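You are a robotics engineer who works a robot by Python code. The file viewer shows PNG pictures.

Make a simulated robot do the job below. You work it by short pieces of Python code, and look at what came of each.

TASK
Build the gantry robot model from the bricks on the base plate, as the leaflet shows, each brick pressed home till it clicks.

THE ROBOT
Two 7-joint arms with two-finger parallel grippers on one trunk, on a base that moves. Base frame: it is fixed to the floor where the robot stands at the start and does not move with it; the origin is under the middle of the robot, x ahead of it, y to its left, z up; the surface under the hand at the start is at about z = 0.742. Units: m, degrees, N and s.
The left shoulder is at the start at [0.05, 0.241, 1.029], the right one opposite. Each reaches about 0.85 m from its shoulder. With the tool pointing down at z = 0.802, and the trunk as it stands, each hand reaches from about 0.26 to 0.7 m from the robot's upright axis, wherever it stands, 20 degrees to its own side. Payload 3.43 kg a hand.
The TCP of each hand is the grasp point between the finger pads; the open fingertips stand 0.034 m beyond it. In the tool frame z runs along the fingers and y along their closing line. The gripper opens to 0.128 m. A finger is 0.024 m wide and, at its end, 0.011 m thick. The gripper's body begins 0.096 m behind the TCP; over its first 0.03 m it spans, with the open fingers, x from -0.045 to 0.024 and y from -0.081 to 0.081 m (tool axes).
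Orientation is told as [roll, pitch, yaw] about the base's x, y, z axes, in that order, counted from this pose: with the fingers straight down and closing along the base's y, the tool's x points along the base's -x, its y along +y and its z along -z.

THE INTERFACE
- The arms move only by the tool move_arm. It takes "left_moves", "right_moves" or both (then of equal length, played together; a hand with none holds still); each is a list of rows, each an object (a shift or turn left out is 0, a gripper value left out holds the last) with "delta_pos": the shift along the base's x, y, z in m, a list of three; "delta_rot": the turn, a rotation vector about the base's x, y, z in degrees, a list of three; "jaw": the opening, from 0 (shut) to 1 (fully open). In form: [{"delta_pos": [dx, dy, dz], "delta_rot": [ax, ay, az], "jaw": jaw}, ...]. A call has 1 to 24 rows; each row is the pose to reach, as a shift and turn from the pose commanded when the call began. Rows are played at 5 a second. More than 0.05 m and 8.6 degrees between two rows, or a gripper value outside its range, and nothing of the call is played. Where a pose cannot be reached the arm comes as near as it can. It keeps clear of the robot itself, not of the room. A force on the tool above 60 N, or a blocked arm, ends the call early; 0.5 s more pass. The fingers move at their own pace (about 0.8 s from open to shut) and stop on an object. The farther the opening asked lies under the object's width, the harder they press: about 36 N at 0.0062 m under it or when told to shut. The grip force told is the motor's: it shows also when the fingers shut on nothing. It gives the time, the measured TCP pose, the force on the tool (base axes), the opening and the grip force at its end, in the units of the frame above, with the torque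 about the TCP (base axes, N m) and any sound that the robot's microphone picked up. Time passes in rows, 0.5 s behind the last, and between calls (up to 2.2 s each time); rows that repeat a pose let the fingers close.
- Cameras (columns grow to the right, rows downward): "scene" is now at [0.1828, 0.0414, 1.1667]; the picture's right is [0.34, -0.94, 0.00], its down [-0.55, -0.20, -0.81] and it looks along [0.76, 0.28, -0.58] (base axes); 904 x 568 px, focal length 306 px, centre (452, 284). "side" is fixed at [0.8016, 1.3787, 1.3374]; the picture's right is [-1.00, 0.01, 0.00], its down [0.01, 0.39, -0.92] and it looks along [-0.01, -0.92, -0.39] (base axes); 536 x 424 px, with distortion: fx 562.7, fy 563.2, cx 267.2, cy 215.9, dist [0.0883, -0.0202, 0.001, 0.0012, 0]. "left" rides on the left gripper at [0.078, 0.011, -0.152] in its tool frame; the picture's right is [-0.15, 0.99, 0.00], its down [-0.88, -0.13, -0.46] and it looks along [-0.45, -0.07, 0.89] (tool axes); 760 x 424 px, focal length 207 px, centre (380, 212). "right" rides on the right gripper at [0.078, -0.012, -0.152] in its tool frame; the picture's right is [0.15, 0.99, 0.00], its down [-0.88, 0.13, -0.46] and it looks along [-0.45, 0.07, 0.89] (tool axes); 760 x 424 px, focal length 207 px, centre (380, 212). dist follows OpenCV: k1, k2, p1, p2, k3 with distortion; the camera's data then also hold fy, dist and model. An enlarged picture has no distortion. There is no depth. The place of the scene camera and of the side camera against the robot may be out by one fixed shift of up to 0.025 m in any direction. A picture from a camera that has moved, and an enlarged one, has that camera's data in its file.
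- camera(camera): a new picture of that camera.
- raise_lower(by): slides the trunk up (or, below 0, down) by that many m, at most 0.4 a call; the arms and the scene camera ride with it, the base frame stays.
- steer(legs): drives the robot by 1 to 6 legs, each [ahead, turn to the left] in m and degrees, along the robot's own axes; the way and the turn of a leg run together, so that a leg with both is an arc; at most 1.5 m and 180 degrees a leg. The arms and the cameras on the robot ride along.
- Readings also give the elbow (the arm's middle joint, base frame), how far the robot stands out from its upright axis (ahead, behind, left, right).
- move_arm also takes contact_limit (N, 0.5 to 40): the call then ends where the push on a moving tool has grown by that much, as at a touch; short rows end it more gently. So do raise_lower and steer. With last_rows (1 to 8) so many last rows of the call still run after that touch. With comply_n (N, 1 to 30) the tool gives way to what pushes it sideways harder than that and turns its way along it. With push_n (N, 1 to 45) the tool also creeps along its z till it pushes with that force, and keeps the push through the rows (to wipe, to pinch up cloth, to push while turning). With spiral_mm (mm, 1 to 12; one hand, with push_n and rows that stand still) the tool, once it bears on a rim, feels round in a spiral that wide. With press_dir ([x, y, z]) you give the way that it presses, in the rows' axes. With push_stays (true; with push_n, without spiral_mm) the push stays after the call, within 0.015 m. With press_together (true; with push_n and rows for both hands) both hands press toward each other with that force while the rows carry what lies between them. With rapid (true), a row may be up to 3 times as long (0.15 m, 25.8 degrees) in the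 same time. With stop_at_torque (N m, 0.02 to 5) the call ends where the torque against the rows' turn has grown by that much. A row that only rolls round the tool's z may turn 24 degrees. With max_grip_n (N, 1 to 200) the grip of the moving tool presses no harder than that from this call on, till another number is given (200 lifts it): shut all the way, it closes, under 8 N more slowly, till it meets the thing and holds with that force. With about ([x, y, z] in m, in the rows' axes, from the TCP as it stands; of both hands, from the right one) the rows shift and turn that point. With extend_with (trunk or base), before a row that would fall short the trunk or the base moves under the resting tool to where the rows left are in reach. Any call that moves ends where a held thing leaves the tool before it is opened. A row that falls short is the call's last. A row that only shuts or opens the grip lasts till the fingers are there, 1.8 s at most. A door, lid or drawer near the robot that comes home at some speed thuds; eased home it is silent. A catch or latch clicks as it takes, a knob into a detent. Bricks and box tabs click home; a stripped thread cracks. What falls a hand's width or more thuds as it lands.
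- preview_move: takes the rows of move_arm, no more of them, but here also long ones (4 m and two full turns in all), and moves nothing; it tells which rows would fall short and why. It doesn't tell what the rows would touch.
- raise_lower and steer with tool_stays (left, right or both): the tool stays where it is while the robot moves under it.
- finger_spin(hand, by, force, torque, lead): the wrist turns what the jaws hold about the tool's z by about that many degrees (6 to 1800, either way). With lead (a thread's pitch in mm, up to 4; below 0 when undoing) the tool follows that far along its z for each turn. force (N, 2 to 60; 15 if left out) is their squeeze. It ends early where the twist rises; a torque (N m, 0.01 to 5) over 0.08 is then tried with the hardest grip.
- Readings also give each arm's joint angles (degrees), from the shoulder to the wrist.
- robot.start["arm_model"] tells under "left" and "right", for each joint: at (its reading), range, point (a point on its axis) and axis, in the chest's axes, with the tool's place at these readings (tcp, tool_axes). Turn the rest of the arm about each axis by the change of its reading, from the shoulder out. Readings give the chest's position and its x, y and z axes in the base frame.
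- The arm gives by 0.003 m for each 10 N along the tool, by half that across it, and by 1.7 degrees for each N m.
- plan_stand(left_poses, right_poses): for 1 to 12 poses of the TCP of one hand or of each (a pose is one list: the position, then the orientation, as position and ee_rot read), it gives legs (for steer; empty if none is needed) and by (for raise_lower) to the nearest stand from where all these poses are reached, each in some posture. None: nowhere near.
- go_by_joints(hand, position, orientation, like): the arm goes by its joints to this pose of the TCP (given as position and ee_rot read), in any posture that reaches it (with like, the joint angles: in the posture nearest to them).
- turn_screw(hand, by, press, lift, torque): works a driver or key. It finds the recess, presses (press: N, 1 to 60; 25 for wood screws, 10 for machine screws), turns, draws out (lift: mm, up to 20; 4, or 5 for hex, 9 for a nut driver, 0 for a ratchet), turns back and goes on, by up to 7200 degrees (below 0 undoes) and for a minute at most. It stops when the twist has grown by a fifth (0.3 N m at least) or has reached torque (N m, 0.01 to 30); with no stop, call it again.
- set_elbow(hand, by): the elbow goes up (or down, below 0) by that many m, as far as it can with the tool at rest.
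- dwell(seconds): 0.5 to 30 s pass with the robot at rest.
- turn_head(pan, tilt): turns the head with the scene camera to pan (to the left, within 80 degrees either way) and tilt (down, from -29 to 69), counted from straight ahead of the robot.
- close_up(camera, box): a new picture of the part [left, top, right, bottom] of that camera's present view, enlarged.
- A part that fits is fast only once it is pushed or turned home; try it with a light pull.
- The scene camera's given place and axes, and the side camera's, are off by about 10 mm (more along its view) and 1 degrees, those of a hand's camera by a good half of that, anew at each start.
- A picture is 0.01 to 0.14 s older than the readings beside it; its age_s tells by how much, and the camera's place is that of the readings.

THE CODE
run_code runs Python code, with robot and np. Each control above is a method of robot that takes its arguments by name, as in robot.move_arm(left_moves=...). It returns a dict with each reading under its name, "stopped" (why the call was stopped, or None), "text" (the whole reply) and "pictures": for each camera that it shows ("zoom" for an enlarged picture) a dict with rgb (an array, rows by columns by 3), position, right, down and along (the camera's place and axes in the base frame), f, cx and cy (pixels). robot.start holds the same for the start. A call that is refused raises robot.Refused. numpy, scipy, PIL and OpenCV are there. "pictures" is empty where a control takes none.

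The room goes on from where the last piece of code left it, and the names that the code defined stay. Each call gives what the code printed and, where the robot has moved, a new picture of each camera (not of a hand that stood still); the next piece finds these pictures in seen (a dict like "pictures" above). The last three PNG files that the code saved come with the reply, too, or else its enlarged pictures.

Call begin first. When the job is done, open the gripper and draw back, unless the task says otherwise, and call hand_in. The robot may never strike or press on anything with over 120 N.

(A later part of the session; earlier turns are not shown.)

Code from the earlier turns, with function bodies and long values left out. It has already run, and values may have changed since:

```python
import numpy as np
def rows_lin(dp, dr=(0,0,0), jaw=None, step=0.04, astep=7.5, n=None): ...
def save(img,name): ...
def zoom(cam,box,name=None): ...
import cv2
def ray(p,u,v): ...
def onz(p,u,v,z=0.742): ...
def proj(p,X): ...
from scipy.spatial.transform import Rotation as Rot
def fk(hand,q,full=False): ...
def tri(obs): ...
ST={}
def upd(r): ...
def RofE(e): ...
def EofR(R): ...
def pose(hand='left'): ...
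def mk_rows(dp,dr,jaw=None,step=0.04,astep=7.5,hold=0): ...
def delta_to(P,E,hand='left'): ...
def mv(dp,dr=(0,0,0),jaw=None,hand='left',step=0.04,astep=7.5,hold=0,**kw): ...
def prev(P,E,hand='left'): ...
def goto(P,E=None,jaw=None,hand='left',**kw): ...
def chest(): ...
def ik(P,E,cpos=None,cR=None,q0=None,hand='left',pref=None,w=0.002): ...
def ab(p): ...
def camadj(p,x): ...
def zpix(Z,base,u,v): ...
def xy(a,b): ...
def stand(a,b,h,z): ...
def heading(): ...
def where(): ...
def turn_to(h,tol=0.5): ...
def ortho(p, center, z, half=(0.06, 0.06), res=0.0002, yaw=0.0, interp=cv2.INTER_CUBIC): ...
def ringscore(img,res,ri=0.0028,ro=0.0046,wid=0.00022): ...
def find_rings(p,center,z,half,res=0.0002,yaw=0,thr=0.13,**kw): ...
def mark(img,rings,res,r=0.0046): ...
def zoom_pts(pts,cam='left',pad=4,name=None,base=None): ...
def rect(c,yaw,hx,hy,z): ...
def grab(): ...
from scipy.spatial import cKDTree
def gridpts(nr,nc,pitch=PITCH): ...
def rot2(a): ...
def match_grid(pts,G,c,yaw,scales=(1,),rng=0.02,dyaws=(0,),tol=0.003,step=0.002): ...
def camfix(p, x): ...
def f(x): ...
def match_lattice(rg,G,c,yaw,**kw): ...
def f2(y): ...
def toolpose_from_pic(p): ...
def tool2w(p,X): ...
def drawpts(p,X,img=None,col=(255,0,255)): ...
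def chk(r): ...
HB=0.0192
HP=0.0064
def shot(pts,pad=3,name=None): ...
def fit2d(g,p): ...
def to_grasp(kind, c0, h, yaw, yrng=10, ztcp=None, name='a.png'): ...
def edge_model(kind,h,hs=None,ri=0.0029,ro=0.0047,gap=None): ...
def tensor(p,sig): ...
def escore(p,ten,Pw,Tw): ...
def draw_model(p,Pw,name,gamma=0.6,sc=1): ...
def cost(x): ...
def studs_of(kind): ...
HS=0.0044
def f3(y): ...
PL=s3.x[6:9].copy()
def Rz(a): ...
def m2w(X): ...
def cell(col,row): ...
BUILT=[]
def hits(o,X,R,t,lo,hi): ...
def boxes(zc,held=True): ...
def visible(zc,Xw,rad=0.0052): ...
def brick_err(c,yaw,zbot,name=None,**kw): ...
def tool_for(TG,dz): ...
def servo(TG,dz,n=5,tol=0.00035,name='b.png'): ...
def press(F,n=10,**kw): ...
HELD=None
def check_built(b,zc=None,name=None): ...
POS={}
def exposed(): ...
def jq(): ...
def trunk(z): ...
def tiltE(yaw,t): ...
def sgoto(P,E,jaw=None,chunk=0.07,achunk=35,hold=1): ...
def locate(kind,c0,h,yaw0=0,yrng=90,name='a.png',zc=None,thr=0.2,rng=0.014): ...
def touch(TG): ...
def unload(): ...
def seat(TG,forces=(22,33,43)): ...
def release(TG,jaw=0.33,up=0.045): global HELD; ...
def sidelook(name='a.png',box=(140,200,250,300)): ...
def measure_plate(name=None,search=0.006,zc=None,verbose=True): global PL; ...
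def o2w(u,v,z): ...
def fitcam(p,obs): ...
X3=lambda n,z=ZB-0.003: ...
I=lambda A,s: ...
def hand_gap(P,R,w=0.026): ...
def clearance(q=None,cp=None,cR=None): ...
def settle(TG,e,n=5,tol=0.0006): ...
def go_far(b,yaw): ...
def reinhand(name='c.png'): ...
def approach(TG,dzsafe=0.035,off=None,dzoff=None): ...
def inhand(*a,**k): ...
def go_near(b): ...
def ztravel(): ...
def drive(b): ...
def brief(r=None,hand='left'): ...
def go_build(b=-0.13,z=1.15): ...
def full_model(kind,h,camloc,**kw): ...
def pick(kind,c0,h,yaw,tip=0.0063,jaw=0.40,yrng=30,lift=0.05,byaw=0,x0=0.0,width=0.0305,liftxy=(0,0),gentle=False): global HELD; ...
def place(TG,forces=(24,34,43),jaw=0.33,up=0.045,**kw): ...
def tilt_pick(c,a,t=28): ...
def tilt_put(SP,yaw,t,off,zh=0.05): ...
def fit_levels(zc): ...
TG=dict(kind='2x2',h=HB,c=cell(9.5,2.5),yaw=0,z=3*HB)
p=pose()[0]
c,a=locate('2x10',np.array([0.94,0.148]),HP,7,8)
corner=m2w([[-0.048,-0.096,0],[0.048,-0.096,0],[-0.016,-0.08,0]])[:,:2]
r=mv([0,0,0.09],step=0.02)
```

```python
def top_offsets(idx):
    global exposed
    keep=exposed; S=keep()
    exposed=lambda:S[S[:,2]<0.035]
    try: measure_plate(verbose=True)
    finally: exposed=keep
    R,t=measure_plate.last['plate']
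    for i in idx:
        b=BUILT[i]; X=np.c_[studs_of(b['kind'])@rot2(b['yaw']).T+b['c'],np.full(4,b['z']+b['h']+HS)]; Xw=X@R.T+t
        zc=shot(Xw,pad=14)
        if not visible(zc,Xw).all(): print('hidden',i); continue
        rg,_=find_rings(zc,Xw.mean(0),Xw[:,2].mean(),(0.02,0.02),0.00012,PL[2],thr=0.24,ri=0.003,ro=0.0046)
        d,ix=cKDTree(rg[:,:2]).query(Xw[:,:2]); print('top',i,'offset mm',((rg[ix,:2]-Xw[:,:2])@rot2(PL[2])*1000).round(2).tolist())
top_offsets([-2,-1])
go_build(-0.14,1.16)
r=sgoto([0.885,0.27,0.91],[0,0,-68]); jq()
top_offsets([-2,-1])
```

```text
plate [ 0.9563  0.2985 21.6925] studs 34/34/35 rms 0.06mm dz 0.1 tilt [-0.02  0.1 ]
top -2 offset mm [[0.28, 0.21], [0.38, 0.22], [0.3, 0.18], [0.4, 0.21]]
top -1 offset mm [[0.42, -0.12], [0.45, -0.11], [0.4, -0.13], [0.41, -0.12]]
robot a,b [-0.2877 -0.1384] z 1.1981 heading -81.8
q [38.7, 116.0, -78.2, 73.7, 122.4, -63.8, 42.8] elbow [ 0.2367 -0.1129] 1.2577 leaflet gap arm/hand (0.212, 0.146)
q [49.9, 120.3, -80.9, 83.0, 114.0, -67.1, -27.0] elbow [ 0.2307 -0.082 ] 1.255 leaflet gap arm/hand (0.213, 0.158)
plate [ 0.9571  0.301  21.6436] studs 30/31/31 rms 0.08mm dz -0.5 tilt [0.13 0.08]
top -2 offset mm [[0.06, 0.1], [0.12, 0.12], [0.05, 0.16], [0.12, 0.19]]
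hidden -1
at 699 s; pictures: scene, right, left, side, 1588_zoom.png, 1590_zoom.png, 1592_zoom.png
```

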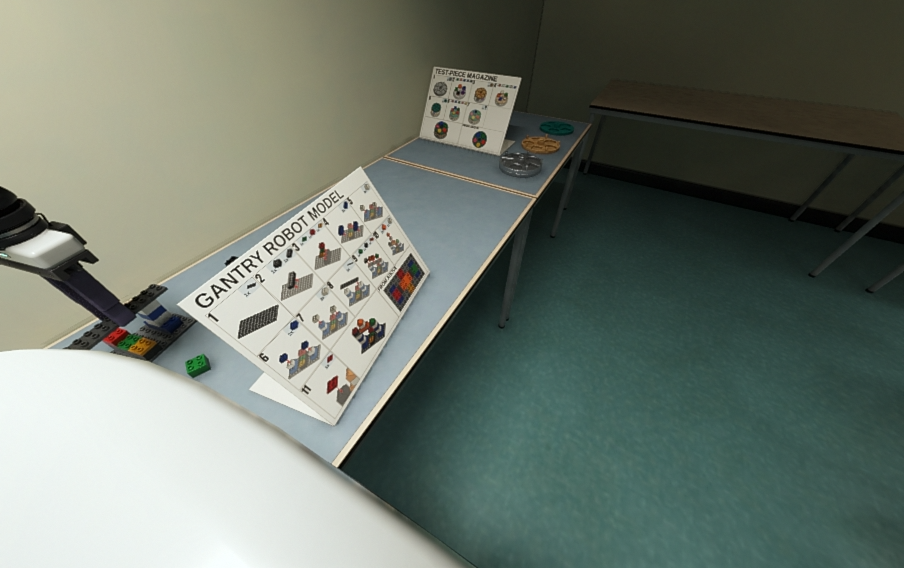

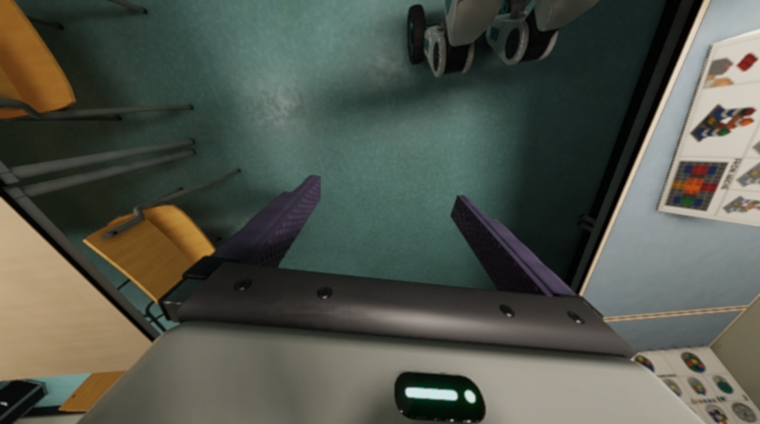

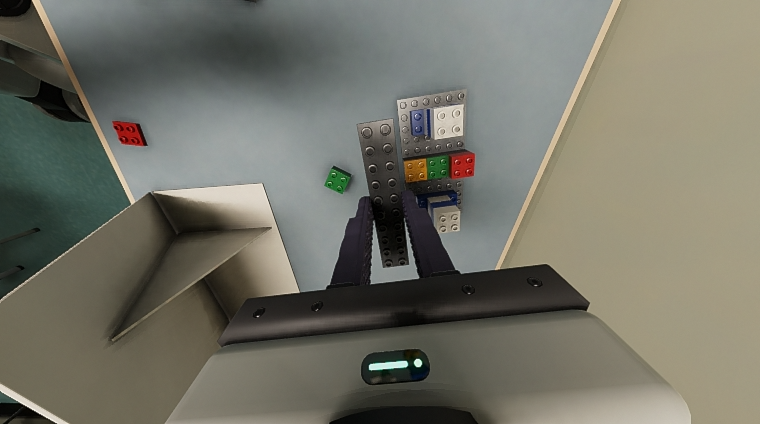

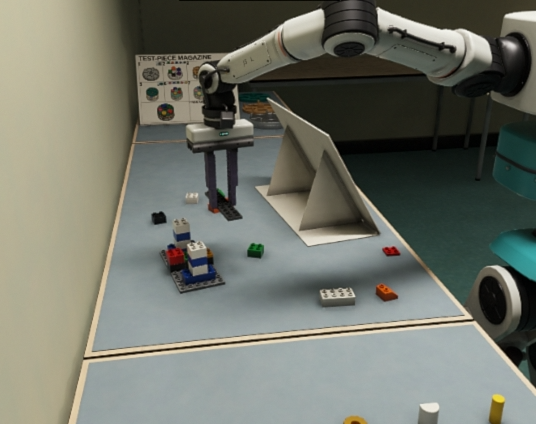

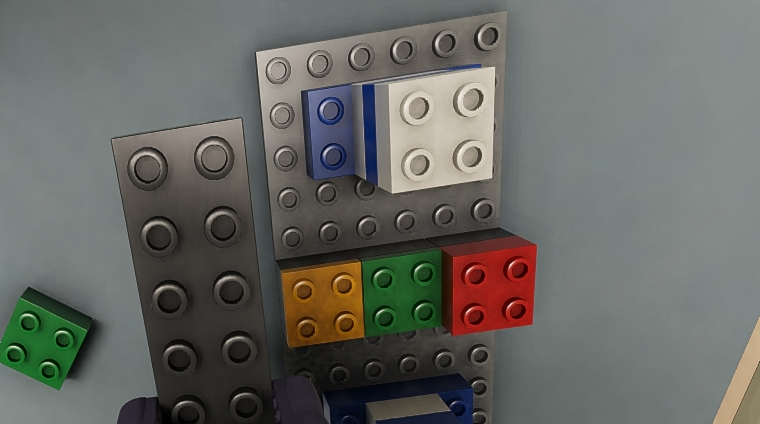

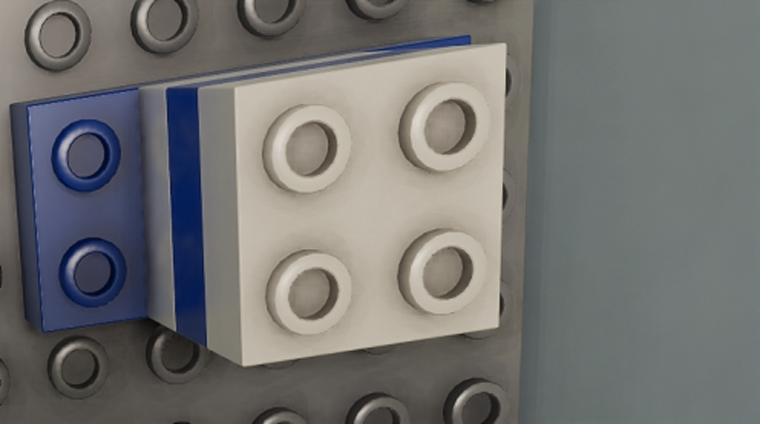

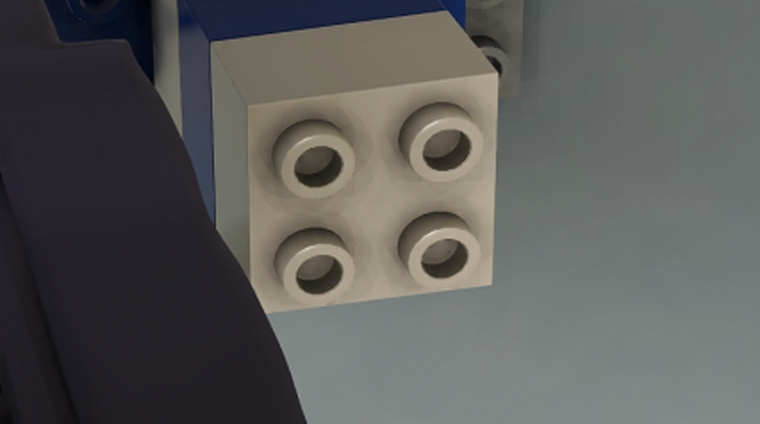

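```python
TG=dict(kind='2x10',h=HP,c=cell(5.5,2.5)+[0.00025,0.00005],yaw=-90,z=4*HB,dark=True)
approach(TG,dzsafe=0.03); e=touch(TG); e=settle(TG,e,tol=0.0005)
dp,dr,e,rv=brick_err(TG['c'],TG['yaw'],TG['z'],'b.png')
z=zoom('side',[150,200,240,275]); save(cv2.resize(z['rgb'],None,fx=1.4,fy=1.4,interpolation=cv2.INTER_CUBIC),'a.png')
```

```text
q [52.3, 108.7, -85.7, 56.5, 118.0, -71.2, -43.0] elbow [ 0.255  -0.1215] 1.2146 leaflet gap arm/hand (0.192, 0.235)
in hand x,y,z(mm),yaw,pitch [-0.16 -0.37 36.52  0.21 -0.32] score 0.37
plate [ 0.9582  0.2991 21.7331] studs 15/18/18 rms 0.09mm dz -1.5 tilt [ 0.12 -0.03]
   brick err (model frame, mm) [  1.25  -1.64 -12.52] rot [ 0.01  0.29 -0.19]
   brick err (model frame, mm) [-0.75  0.83  0.38] rot [ 0.05  0.19 -0.1 ]
   brick err (model frame, mm) [0.52 0.24 0.13] rot [ 0.05  0.25 -0.14]
   brick err (model frame, mm) [ 0.52  0.26 -3.85] rot [ 0.04  0.26 -0.14]
   brick err (model frame, mm) [ 0.47  0.31 -2.7 ] rot [ 0.02  0.1  -0.12]
   brick err (model frame, mm) [-0.03 -0.21 -2.32] rot [ 0.09  0.14 -0.11]
   brick err (model frame, mm) [ 0.02 -0.21 -1.54] rot [ 0.03  0.16 -0.14]
P [0.9585 0.2987 0.8643] E [0.2, 0.3, -68.4] F [0.4, 0.4, -0.4] open 0.0306 gf 36.3 ['stopped in row 8 (left hand): the force on the tool changed ']
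plate [ 0.9576  0.3004 21.7871] studs 15/18/18 rms 0.09mm dz 0.3 tilt [0.12 0.05]
   brick err (model frame, mm) [-0.    0.13 -2.53] rot [ 0.14  0.22 -0.12]
plate [ 0.9576  0.3005 21.8028] studs 15/18/18 rms 0.09mm dz 0.3 tilt [ 0.17 -0.02]
   brick err (model frame, mm) [-0.1   0.13 -2.51] rot [ 0.15  0.14 -0.1 ]
at 708 s; pictures: scene, left, side, c.png, b.png, a.png
```

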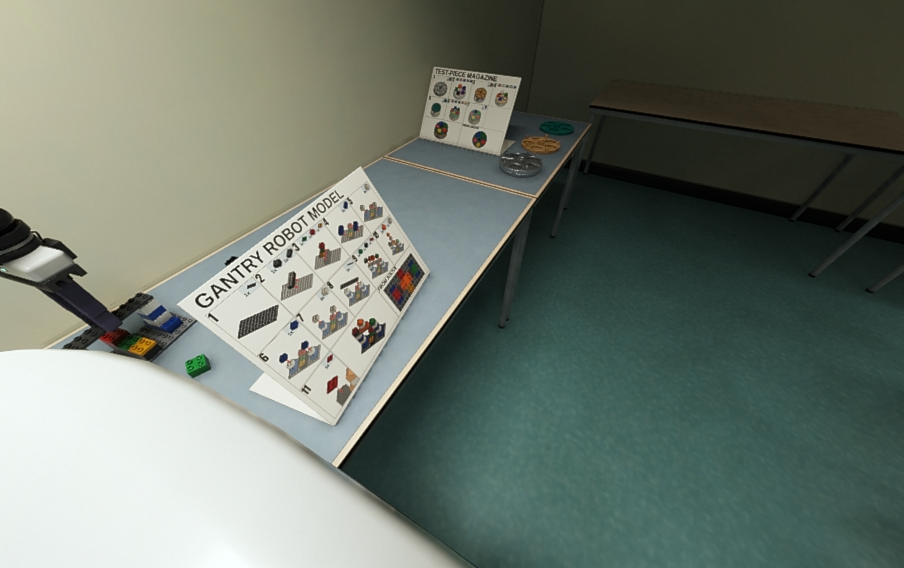

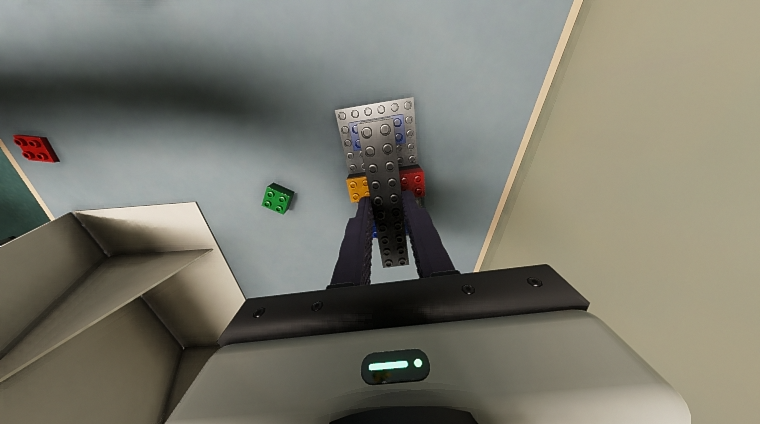

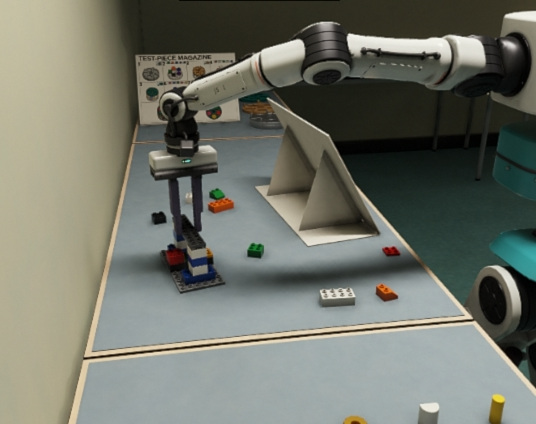

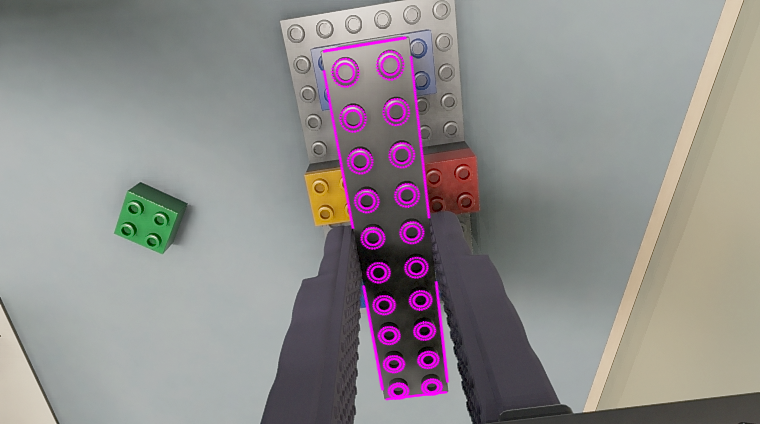

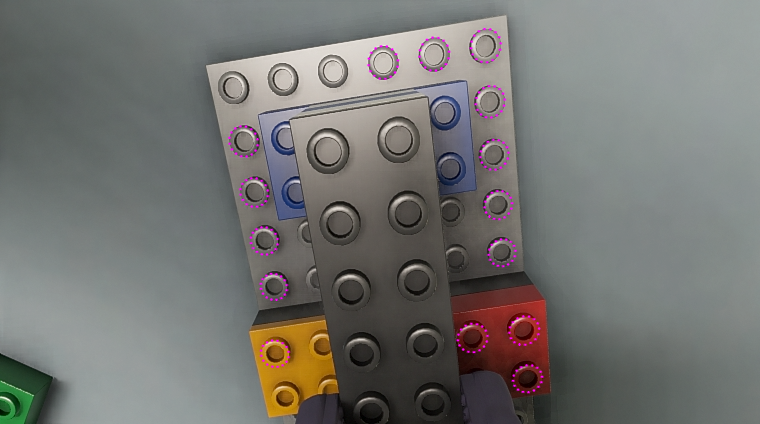

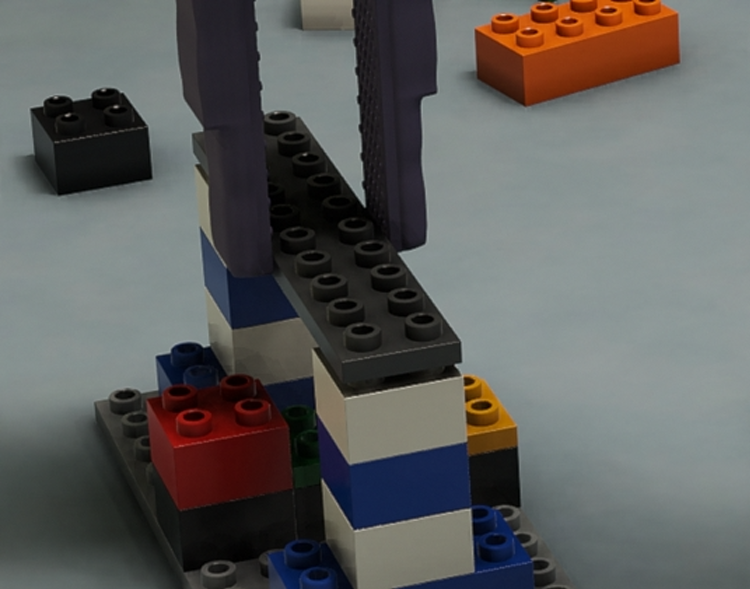

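```python
r=press(34,8); print([l for l in r['text'].split('\n') if 'heard' in l], r['left_wrist_torque'])
dp,dr,e,rv=brick_err(TG['c'],TG['yaw'],TG['z'],'b.png')
unload()
z=zoom('side',[150,200,240,275]); save(cv2.resize(z['rgb'],None,fx=1.4,fy=1.4,interpolation=cv2.INTER_CUBIC),'a.png')
```

```text
P [0.9582 0.2985 0.8607] E [0.6, -0.1, -68.2] F [-0.8, -0.5, 33.8] open 0.0306 gf 35.6 ['heard: click']
['heard: click'] [0.0, 0.07, -0.15]
plate [ 0.9562  0.2997 21.6192] studs 15/18/18 rms 0.07mm dz 0.2 tilt [0.08 0.01]
   brick err (model frame, mm) [-0.13  0.09  1.3 ] rot [ 0.66  0.55 -0.16]
unloaded [-1.18  0.27  3.65]
at 714 s; pictures: scene, left, side, b.png, a.png
```

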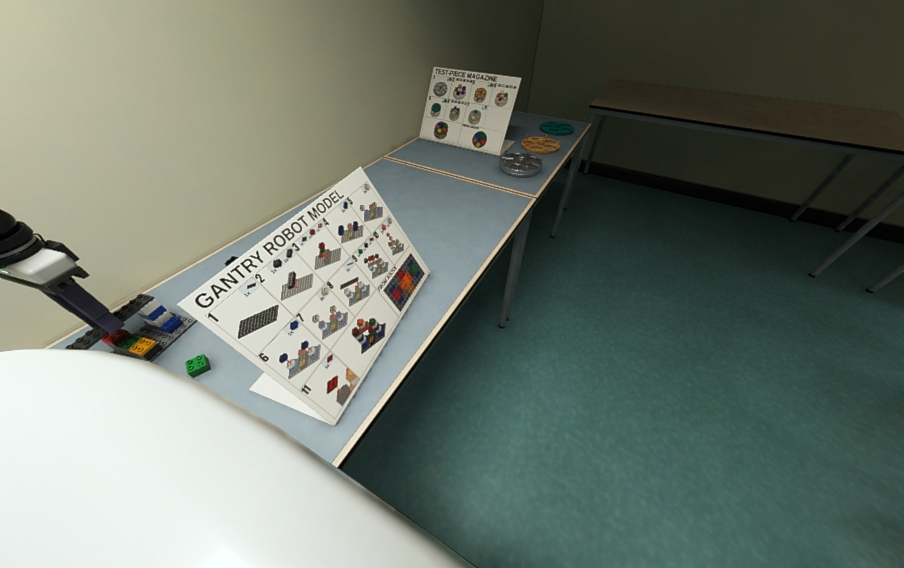

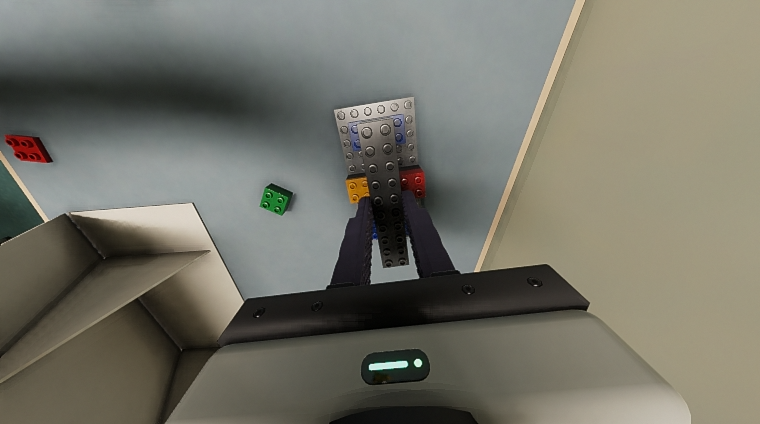

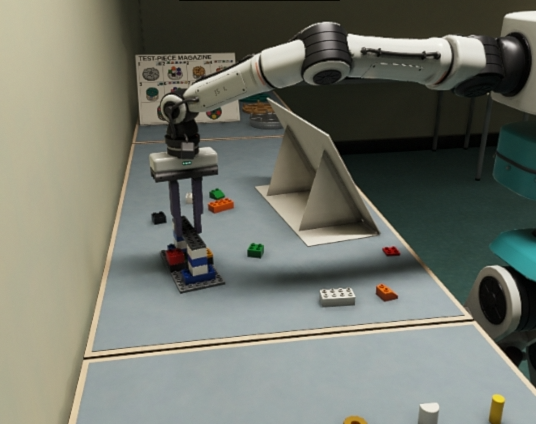

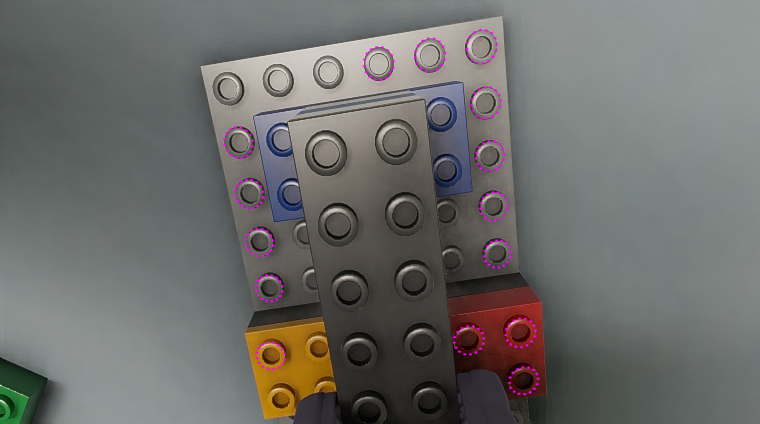

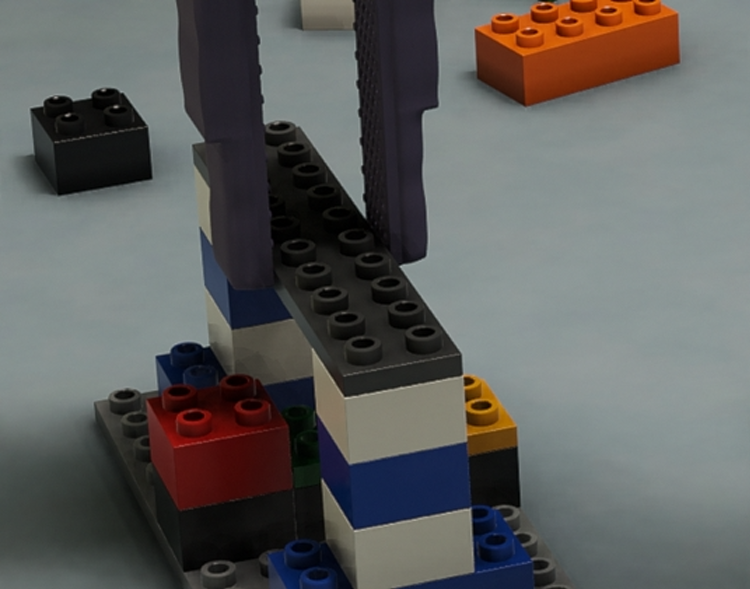

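```python
TG['dark']=False; TG['c']=cell(5.5,2.5)+[0.0003,0]
release(TG)
r=sgoto([0.88,0.27,0.91],[0,0,22],jaw=1.0); jq()
r=sgoto([0.88,0.27,0.87],tiltE(22,25)); jq()
measure_plate('b.png',search=0.008); check_built(BUILT[-1]); 
R,t=measure_plate.last['plate']
zc=shot(np.array([[x,y,z] for x in(-.02,.02) for y in(-.09,.09) for z in(0.05,0.09)])@R.T+t,name='a.png')
```

```text
P [0.9591 0.2986 0.8599] E [0.2, 0.3, -68.3] F [0.4, 0.5, -0.3] open 0.0425 gf 0.2 
P [0.9565 0.2975 0.9041] E [0.3, 0.4, -68.4] F [-0.7, -0.3, 0.2] open 0.0425 gf 0.1 
plate [ 0.9578  0.2994 21.7572] studs 40/48/48 rms 0.15mm dz 0.4 tilt [0.03 0.15]
height off by 0.00 mm, score 0.34
q [39.1, 121.7, -78.7, 84.2, 121.6, -61.0, 60.9] elbow [ 0.2261 -0.0964] 1.2791 leaflet gap arm/hand (0.215, 0.12)
q [17.2, 124.0, -73.2, 106.1, 81.0, -38.3, 109.1] elbow [ 0.221  -0.1451] 1.3151 leaflet gap arm/hand (0.107, 0.035)
plate [ 0.9578  0.3004 21.8366] studs 52/52/52 rms 0.11mm dz 0.7 tilt [-0.24  0.11]
height off by 0.00 mm, score 0.39
at 723 s; pictures: scene, left, side, b.png, a.png
```

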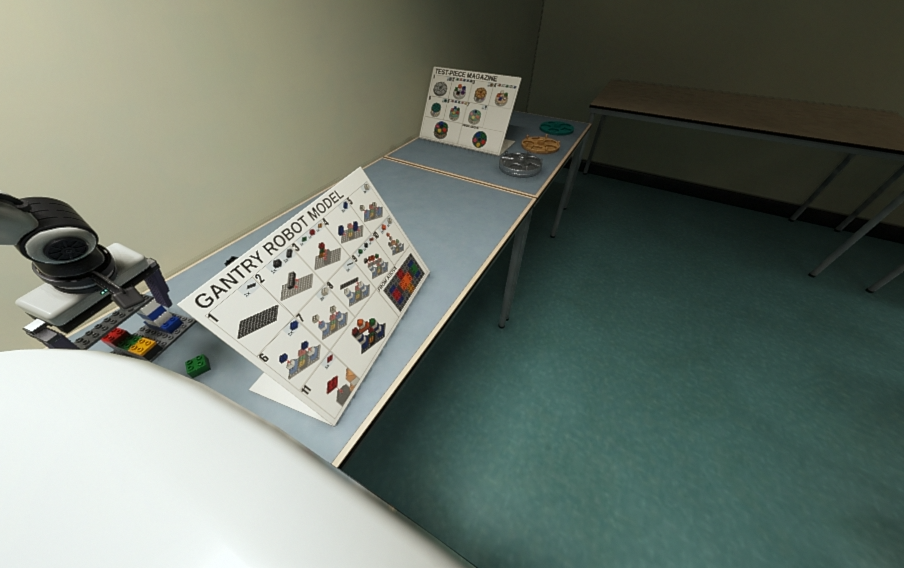

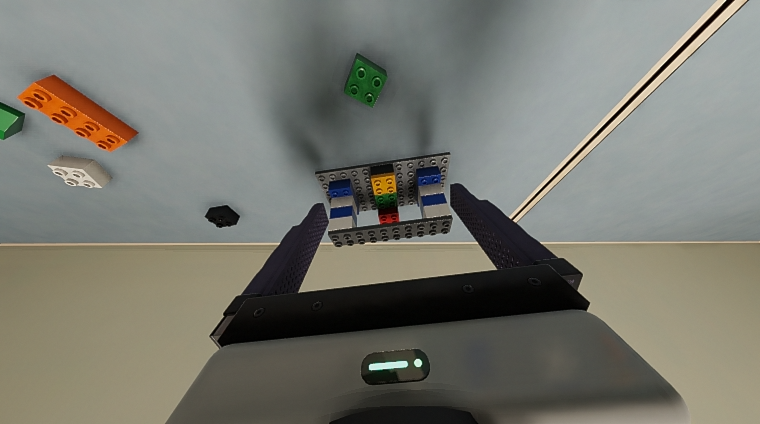

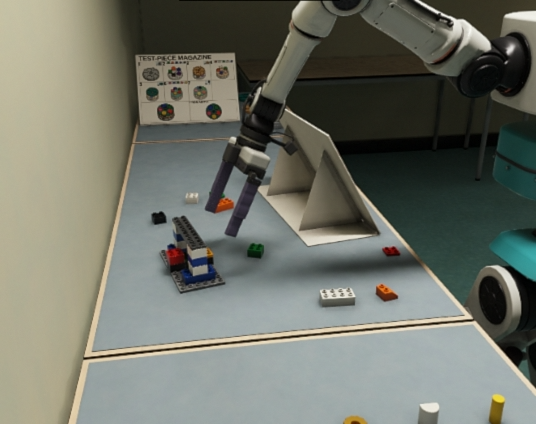

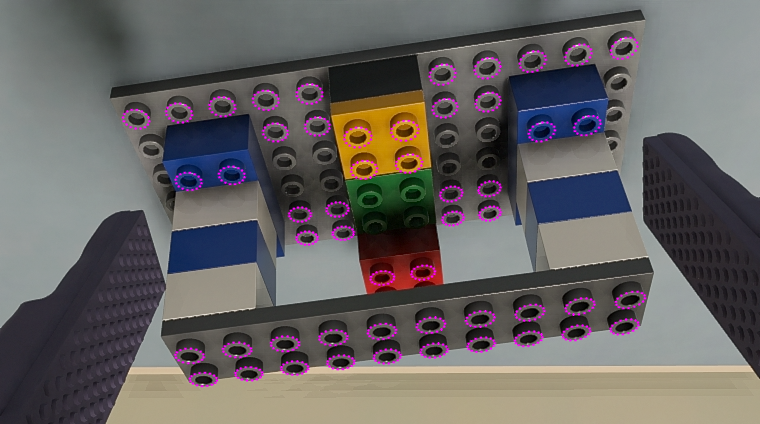

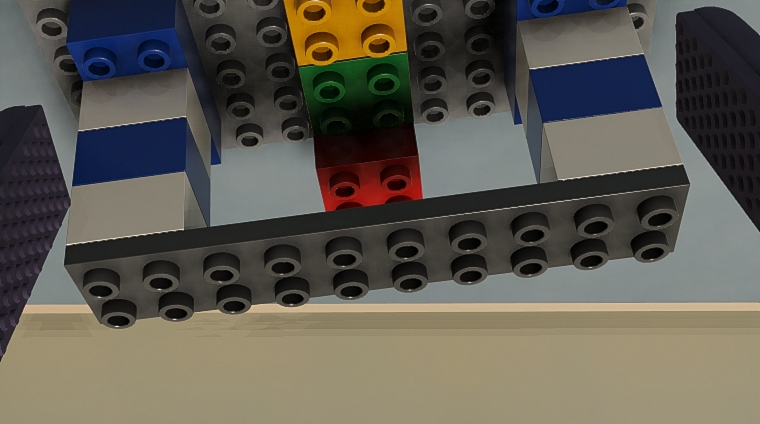

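```python
_sgoto=sgoto
def sgoto(P,E,jaw=None,**kw):
    p,R=pose(); dp,dr=delta_to(P,E); g0=hand_gap(p,R)[0]
    g=min(hand_gap(p+dp*s,Rot.from_rotvec(np.radians(dr)*s).as_matrix()@R,max(ST['left_opening'],0.128*(jaw or 0))/2)[0] for s in np.linspace(0.1,1,10))
    if g<min(0.04,g0): raise RuntimeError('path near leaflet %.3f'%g)
    return _sgoto(P,E,jaw,**kw)
r=sgoto([0.90,0.29,0.92],[0,0,22],jaw=0.4); jq()
r=sgoto([0.935,0.27,0.92],[0,0,22]); jq()
go_far(-0.52,0)
r=sgoto([0.945,-0.105,0.90],[0,0,80]); jq()
print(prev([POS['gs'][0],POS['gs'][1],0.78],[0,0,133]))
r=sgoto([POS['gs'][0],POS['gs'][1],0.88],[0,0,133]); jq()
r=sgoto([POS['gs'][0],POS['gs'][1],0.82],[0,0,133]); jq()
c,a=locate('slope',POS['gs'],HB,223,30)
```

```text
q [37.0, 121.5, -79.0, 78.2, 125.9, -63.0, 54.4] elbow [ 0.2285 -0.1033] 1.2829 leaflet gap arm/hand (0.223, 0.148)
q [35.0, 114.0, -73.1, 65.7, 124.5, -68.8, 52.4] elbow [ 0.2465 -0.1262] 1.2559 leaflet gap arm/hand (0.207, 0.172)
robot a,b [-0.2884 -0.518 ] z 1.2223 heading -82.43
q [34.7, 114.2, -72.7, 65.8, 124.5, -68.9, 52.4] elbow [ 0.2428 -0.5146] 1.314 leaflet gap arm/hand (0.218, 0.147)
q [27.2, 114.2, -82.6, 77.7, 132.5, -49.5, 111.4] elbow [ 0.2429 -0.5219] 1.3212 leaflet gap arm/hand (0.174, 0.102)
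every row is in reach
q [14.4, 114.0, -76.9, 82.1, 138.3, -41.9, 164.6] elbow [ 0.2428 -0.5496] 1.3293 leaflet gap arm/hand (0.146, 0.079)
q [14.0, 105.2, -79.3, 76.1, 138.2, -37.9, 163.8] elbow [ 0.2567 -0.5566] 1.2825 leaflet gap arm/hand (0.118, 0.086)
locate slope [ 926.3 -116.4  740.8 -131.4] score 0.40
at 736 s; pictures: scene, right, left, side, a.png
```

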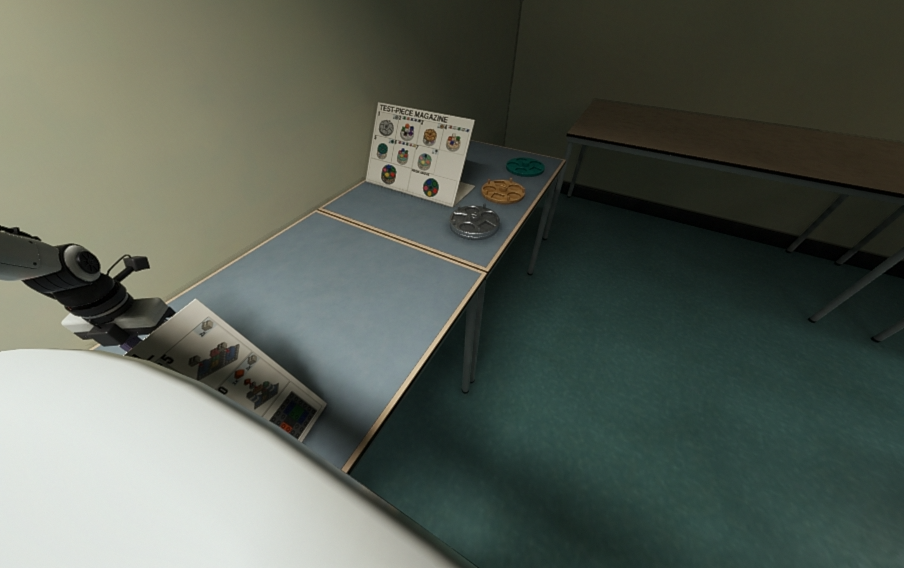

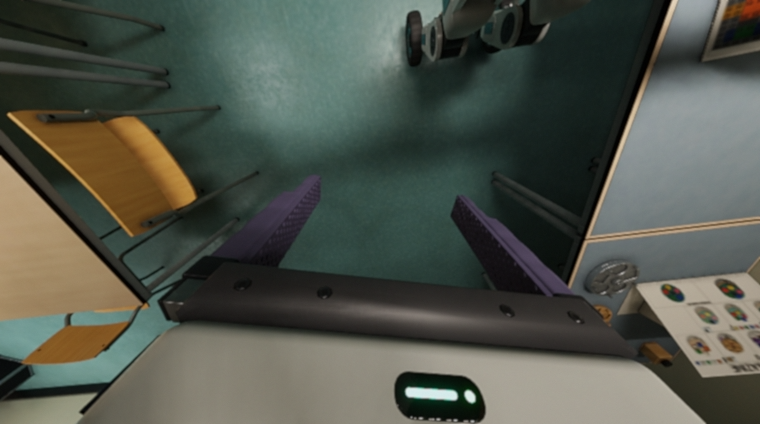

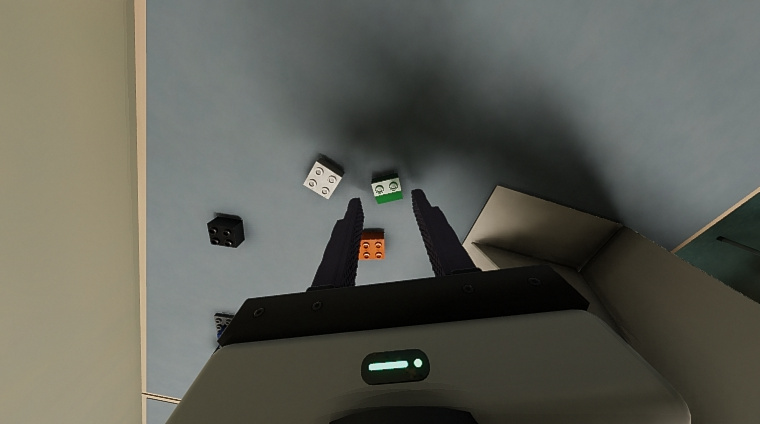

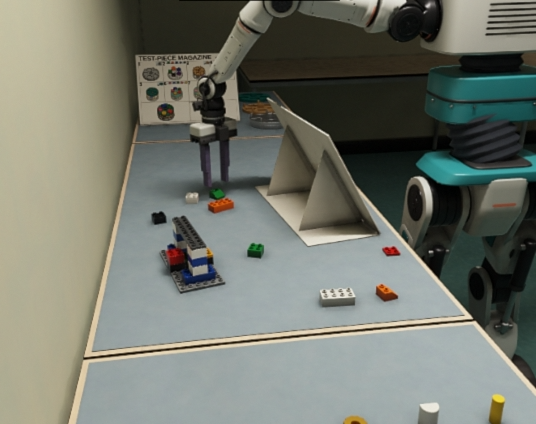

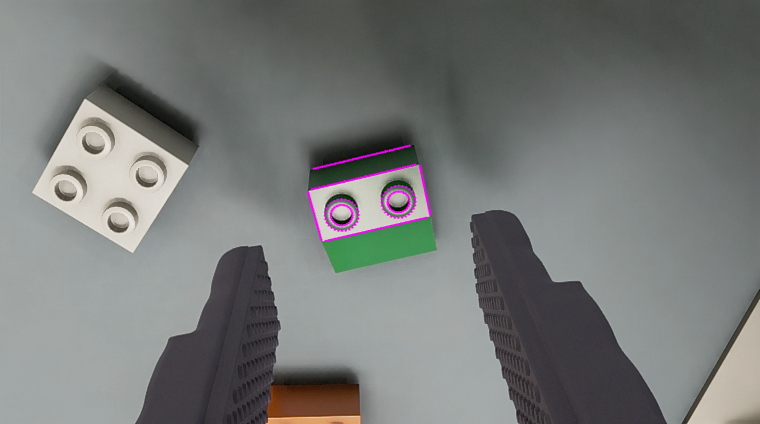

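```python
x=pick('slope',c,HB,a-90,tip=0.003,byaw=90,x0=-0.002,yrng=10)
```

```text
locate slope [ 926.3 -116.3  740.5 -131.3] score 0.41
locate slope [ 924.9 -117.   740.4 -131.5] score 0.41
P [ 0.9268 -0.1205  0.7774] E [0.1, 0.0, 138.8] F [-0.1, -0.3, -0.2] open 0.0307 gf 35.8 
P [ 0.9276 -0.1198  0.8288] E [0.1, 0.0, 138.8] F [0.0, 0.1, -1.2] open 0.0315 gf 0.1 
q [12.8, 106.5, -77.4, 77.1, 138.0, -38.5, 170.2] elbow [ 0.2545 -0.5547] 1.2919 leaflet gap arm/hand (0.122, 0.084)
in hand x,y,z(mm),yaw,pitch [-2.13 -0.42 37.83  0.3   0.29] score 0.48
at 742 s; pictures: scene, left, side, a.png, c.png
```

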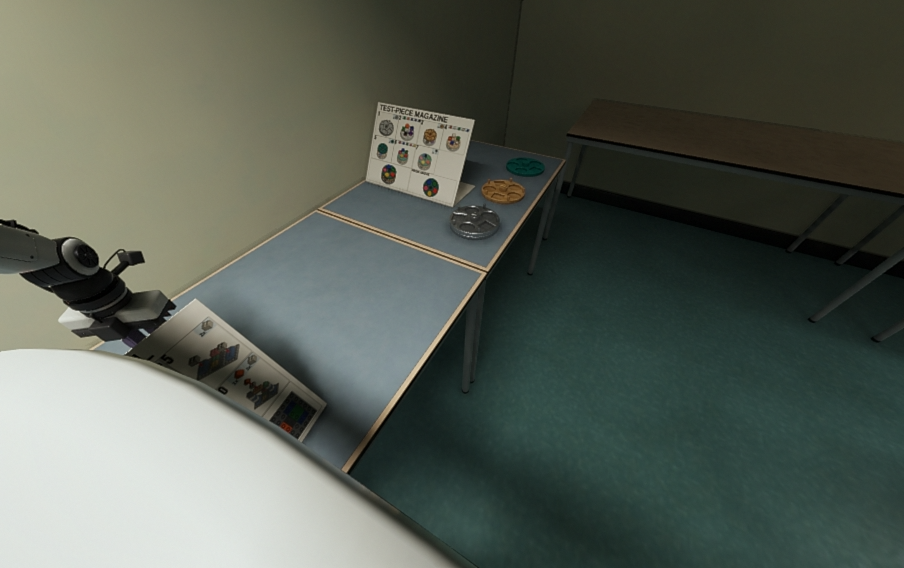

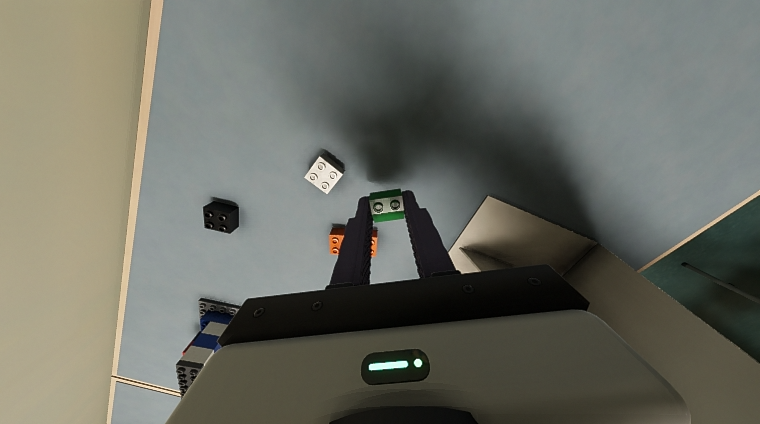

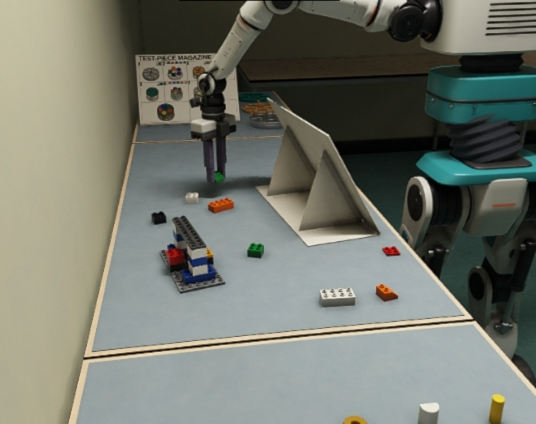

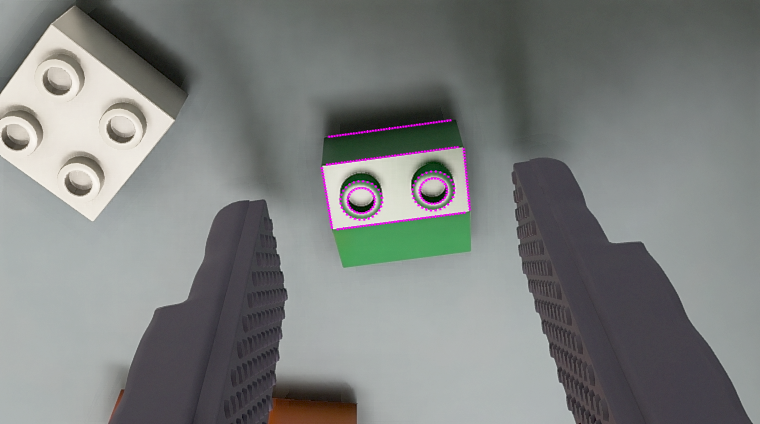

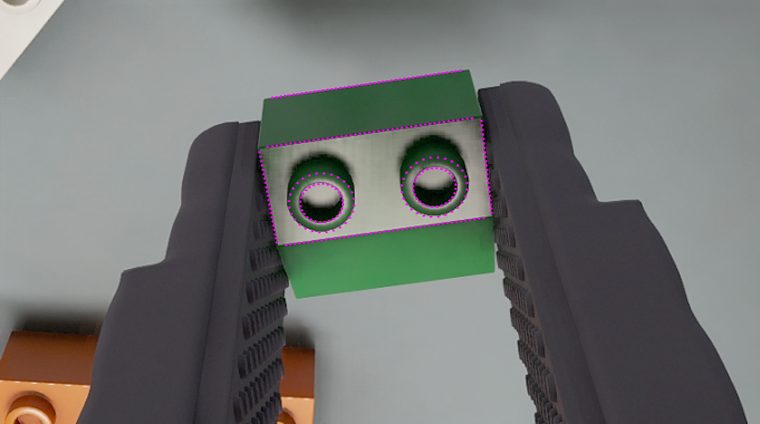

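```python
print(ST['text'])
r=upd(robot.dwell(seconds=0.5)); brief(r); print(r['text'].split('head pan')[1])
```

```text
clock: 742.5
left_position: [0.9276, -0.1198, 0.8288]
left_ee_rot: [0.1, 0.0, 138.8]
left_ft_force: [0.0, 0.1, -1.2]
left_wrist_torque: [0.01, -0.02, 0.0]
left_opening: 0.0315
left_grasp_force: 0.1
left_joint angles: [12.8, 106.5, -77.4, 77.1, 138.0, -38.5, 170.2]
left_elbow: [0.7501, -0.0244, 1.2919]
right_position: [-0.1526, -0.4276, 1.2175]
right_ee_rot: [-0.1, 0.2, -98.5]
right_ft_force: [-0.3, -0.4, -0.8]
right_wrist_torque: [0.02, -0.03, -0.01]
right_opening: 0.128
right_grasp_force: 0.0
right_joint angles: [168.0, 74.0, -133.3, 108.3, -61.8, 115.6, -130.7]
right_elbow: [-0.3121, -0.2128, 1.3166]
left joints allow a turn about the tool's z of: [350.0, -10.0]
trunk travel left (down, up): [-0.394, 0.007]
robot x, y, heading: [0.2035, -0.0595, -82.5]
stands out: [0.365, 0.28, 0.771, 0.602]
chest position: [0.2073, -0.0606, 1.2231]
chest axes: [[0.1317, -0.9913, 0.0], [0.9913, 0.1317, -0.0002], [0.0002, 0.0, 1.0]]
head pan, tilt: [30.1, 44.9]
stops so far: 1
P [ 0.9275 -0.1197  0.8287] E [0.1, 0.0, 138.8] F [0.0, 0.6, 0.7] open 0.0307 gf 35.8 
, tilt: [30.1, 44.9]
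stops so far: 1
at 743 s; pictures: scene, side
```

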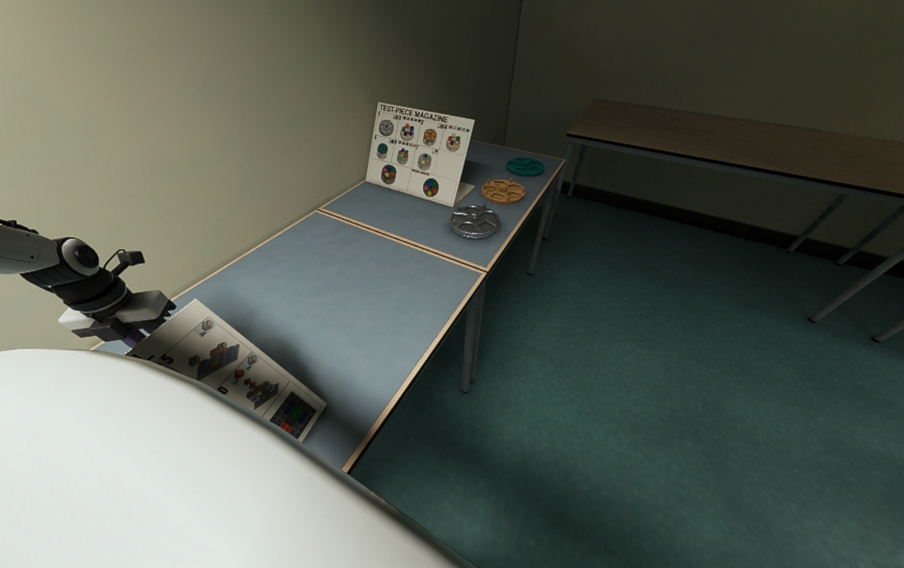

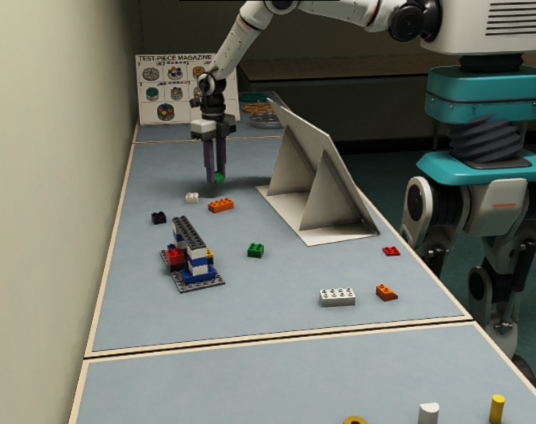

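```python
x=inhand('slope',HB,0.0375,yaw=90,name='c.png',x0=-0.002,free_pitch=True,zsig=3)
x=inhand('slope',HB,x[2]/1000,yaw=90,name='c.png',x0=-0.002)
r=sgoto([0.95,-0.10,0.88],[0,0,80]); brief(r)
go_build(-0.16,1.17); brief()
r=sgoto(pose()[0],[0,0,-68]); jq()
if ST['left_joint angles'][4]>125: upd(robot.set_elbow(hand='left',by=-0.03)); jq()
TG=dict(kind='slope',h=HB,c=cell(9.5,2.5)+[0.0003,0],yaw=0,z=4*HB+HP)
approach(TG,dzsafe=0.03); e=touch(TG); e=settle(TG,e,tol=0.0005)
z=zoom('side',[150,190,240,265]); save(z['rgb'],'a.png')
```

```text
in hand x,y,z(mm),yaw,pitch [-2.49 -0.47 38.92  0.29  0.69] score 0.48
in hand x,y,z(mm),yaw,pitch [-2.49 -0.38 38.74  0.3   0.41] score 0.47
P [ 0.9513 -0.1015  0.8794] E [-0.1, 0.3, 79.9] F [0.1, -0.9, -0.1] open 0.0307 gf 36.1 
robot a,b [-0.2869 -0.1691] z 1.2214 heading -82.43
q [32.9, 116.6, -76.6, 73.6, 126.7, -61.8, 72.8] elbow [ 0.2406 -0.1584] 1.2768 leaflet gap arm/hand (0.2, 0.136)
P [0.9181 0.2349 0.909 ] E [0.1, -0.3, 39.7] F [0.0, -0.2, -0.3] open 0.0307 gf 35.7 
q [49.5, 115.4, -81.7, 73.8, 115.3, -67.9, -30.9] elbow [ 0.2429 -0.1353] 1.2487 leaflet gap arm/hand (0.195, 0.178)
q [50.7, 103.3, -81.6, 47.3, 118.0, -74.1, -45.4] elbow [ 0.2615 -0.1795] 1.2057 leaflet gap arm/hand (0.159, 0.241)
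in hand x,y,z(mm),yaw,pitch [-1.92 -0.34 37.18  0.35 -0.23] score 0.42
plate [ 0.957   0.2996 21.8207] studs 27/43/43 rms 0.18mm dz -1.5 tilt [-0.06  0.1 ]
   brick err (model frame, mm) [  0.34  -2.36 -16.76] rot [ 1.1   0.07 -0.01]
   brick err (model frame, mm) [-0.42 -0.95  0.12] rot [-0.07  0.15 -0.07]
   brick err (model frame, mm) [ 0.29  0.48 -0.02] rot [-0.02  0.06 -0.12]
   brick err (model frame, mm) [ 0.4   0.55 -3.34] rot [ 0.05  0.23 -0.08]
   brick err (model frame, mm) [ 0.35  0.18 -3.94] rot [-0.02 -0.01 -0.06]
   brick err (model frame, mm) [ 0.28  0.28 -1.34] rot [ 0.01  0.2  -0.04]
   brick err (model frame, mm) [-0.77 -0.17 -2.88] rot [-0.03  0.13 -0.01]
P [0.9818 0.2398 0.8706] E [0.0, 0.3, -68.4] F [0.4, -0.5, -0.5] open 0.0307 gf 36.2 ['stopped in row 6 (left hand): the force on the tool changed ']
plate [ 0.9564  0.299  21.62  ] studs 23/38/38 rms 0.22mm dz -1.9 tilt [0.02 0.05]
   brick err (model frame, mm) [ 0.03  0.13 -3.46] rot [-0.06  0.13 -0.13]
at 764 s; pictures: scene, right, left, side, c.png, b.png, a.png
```

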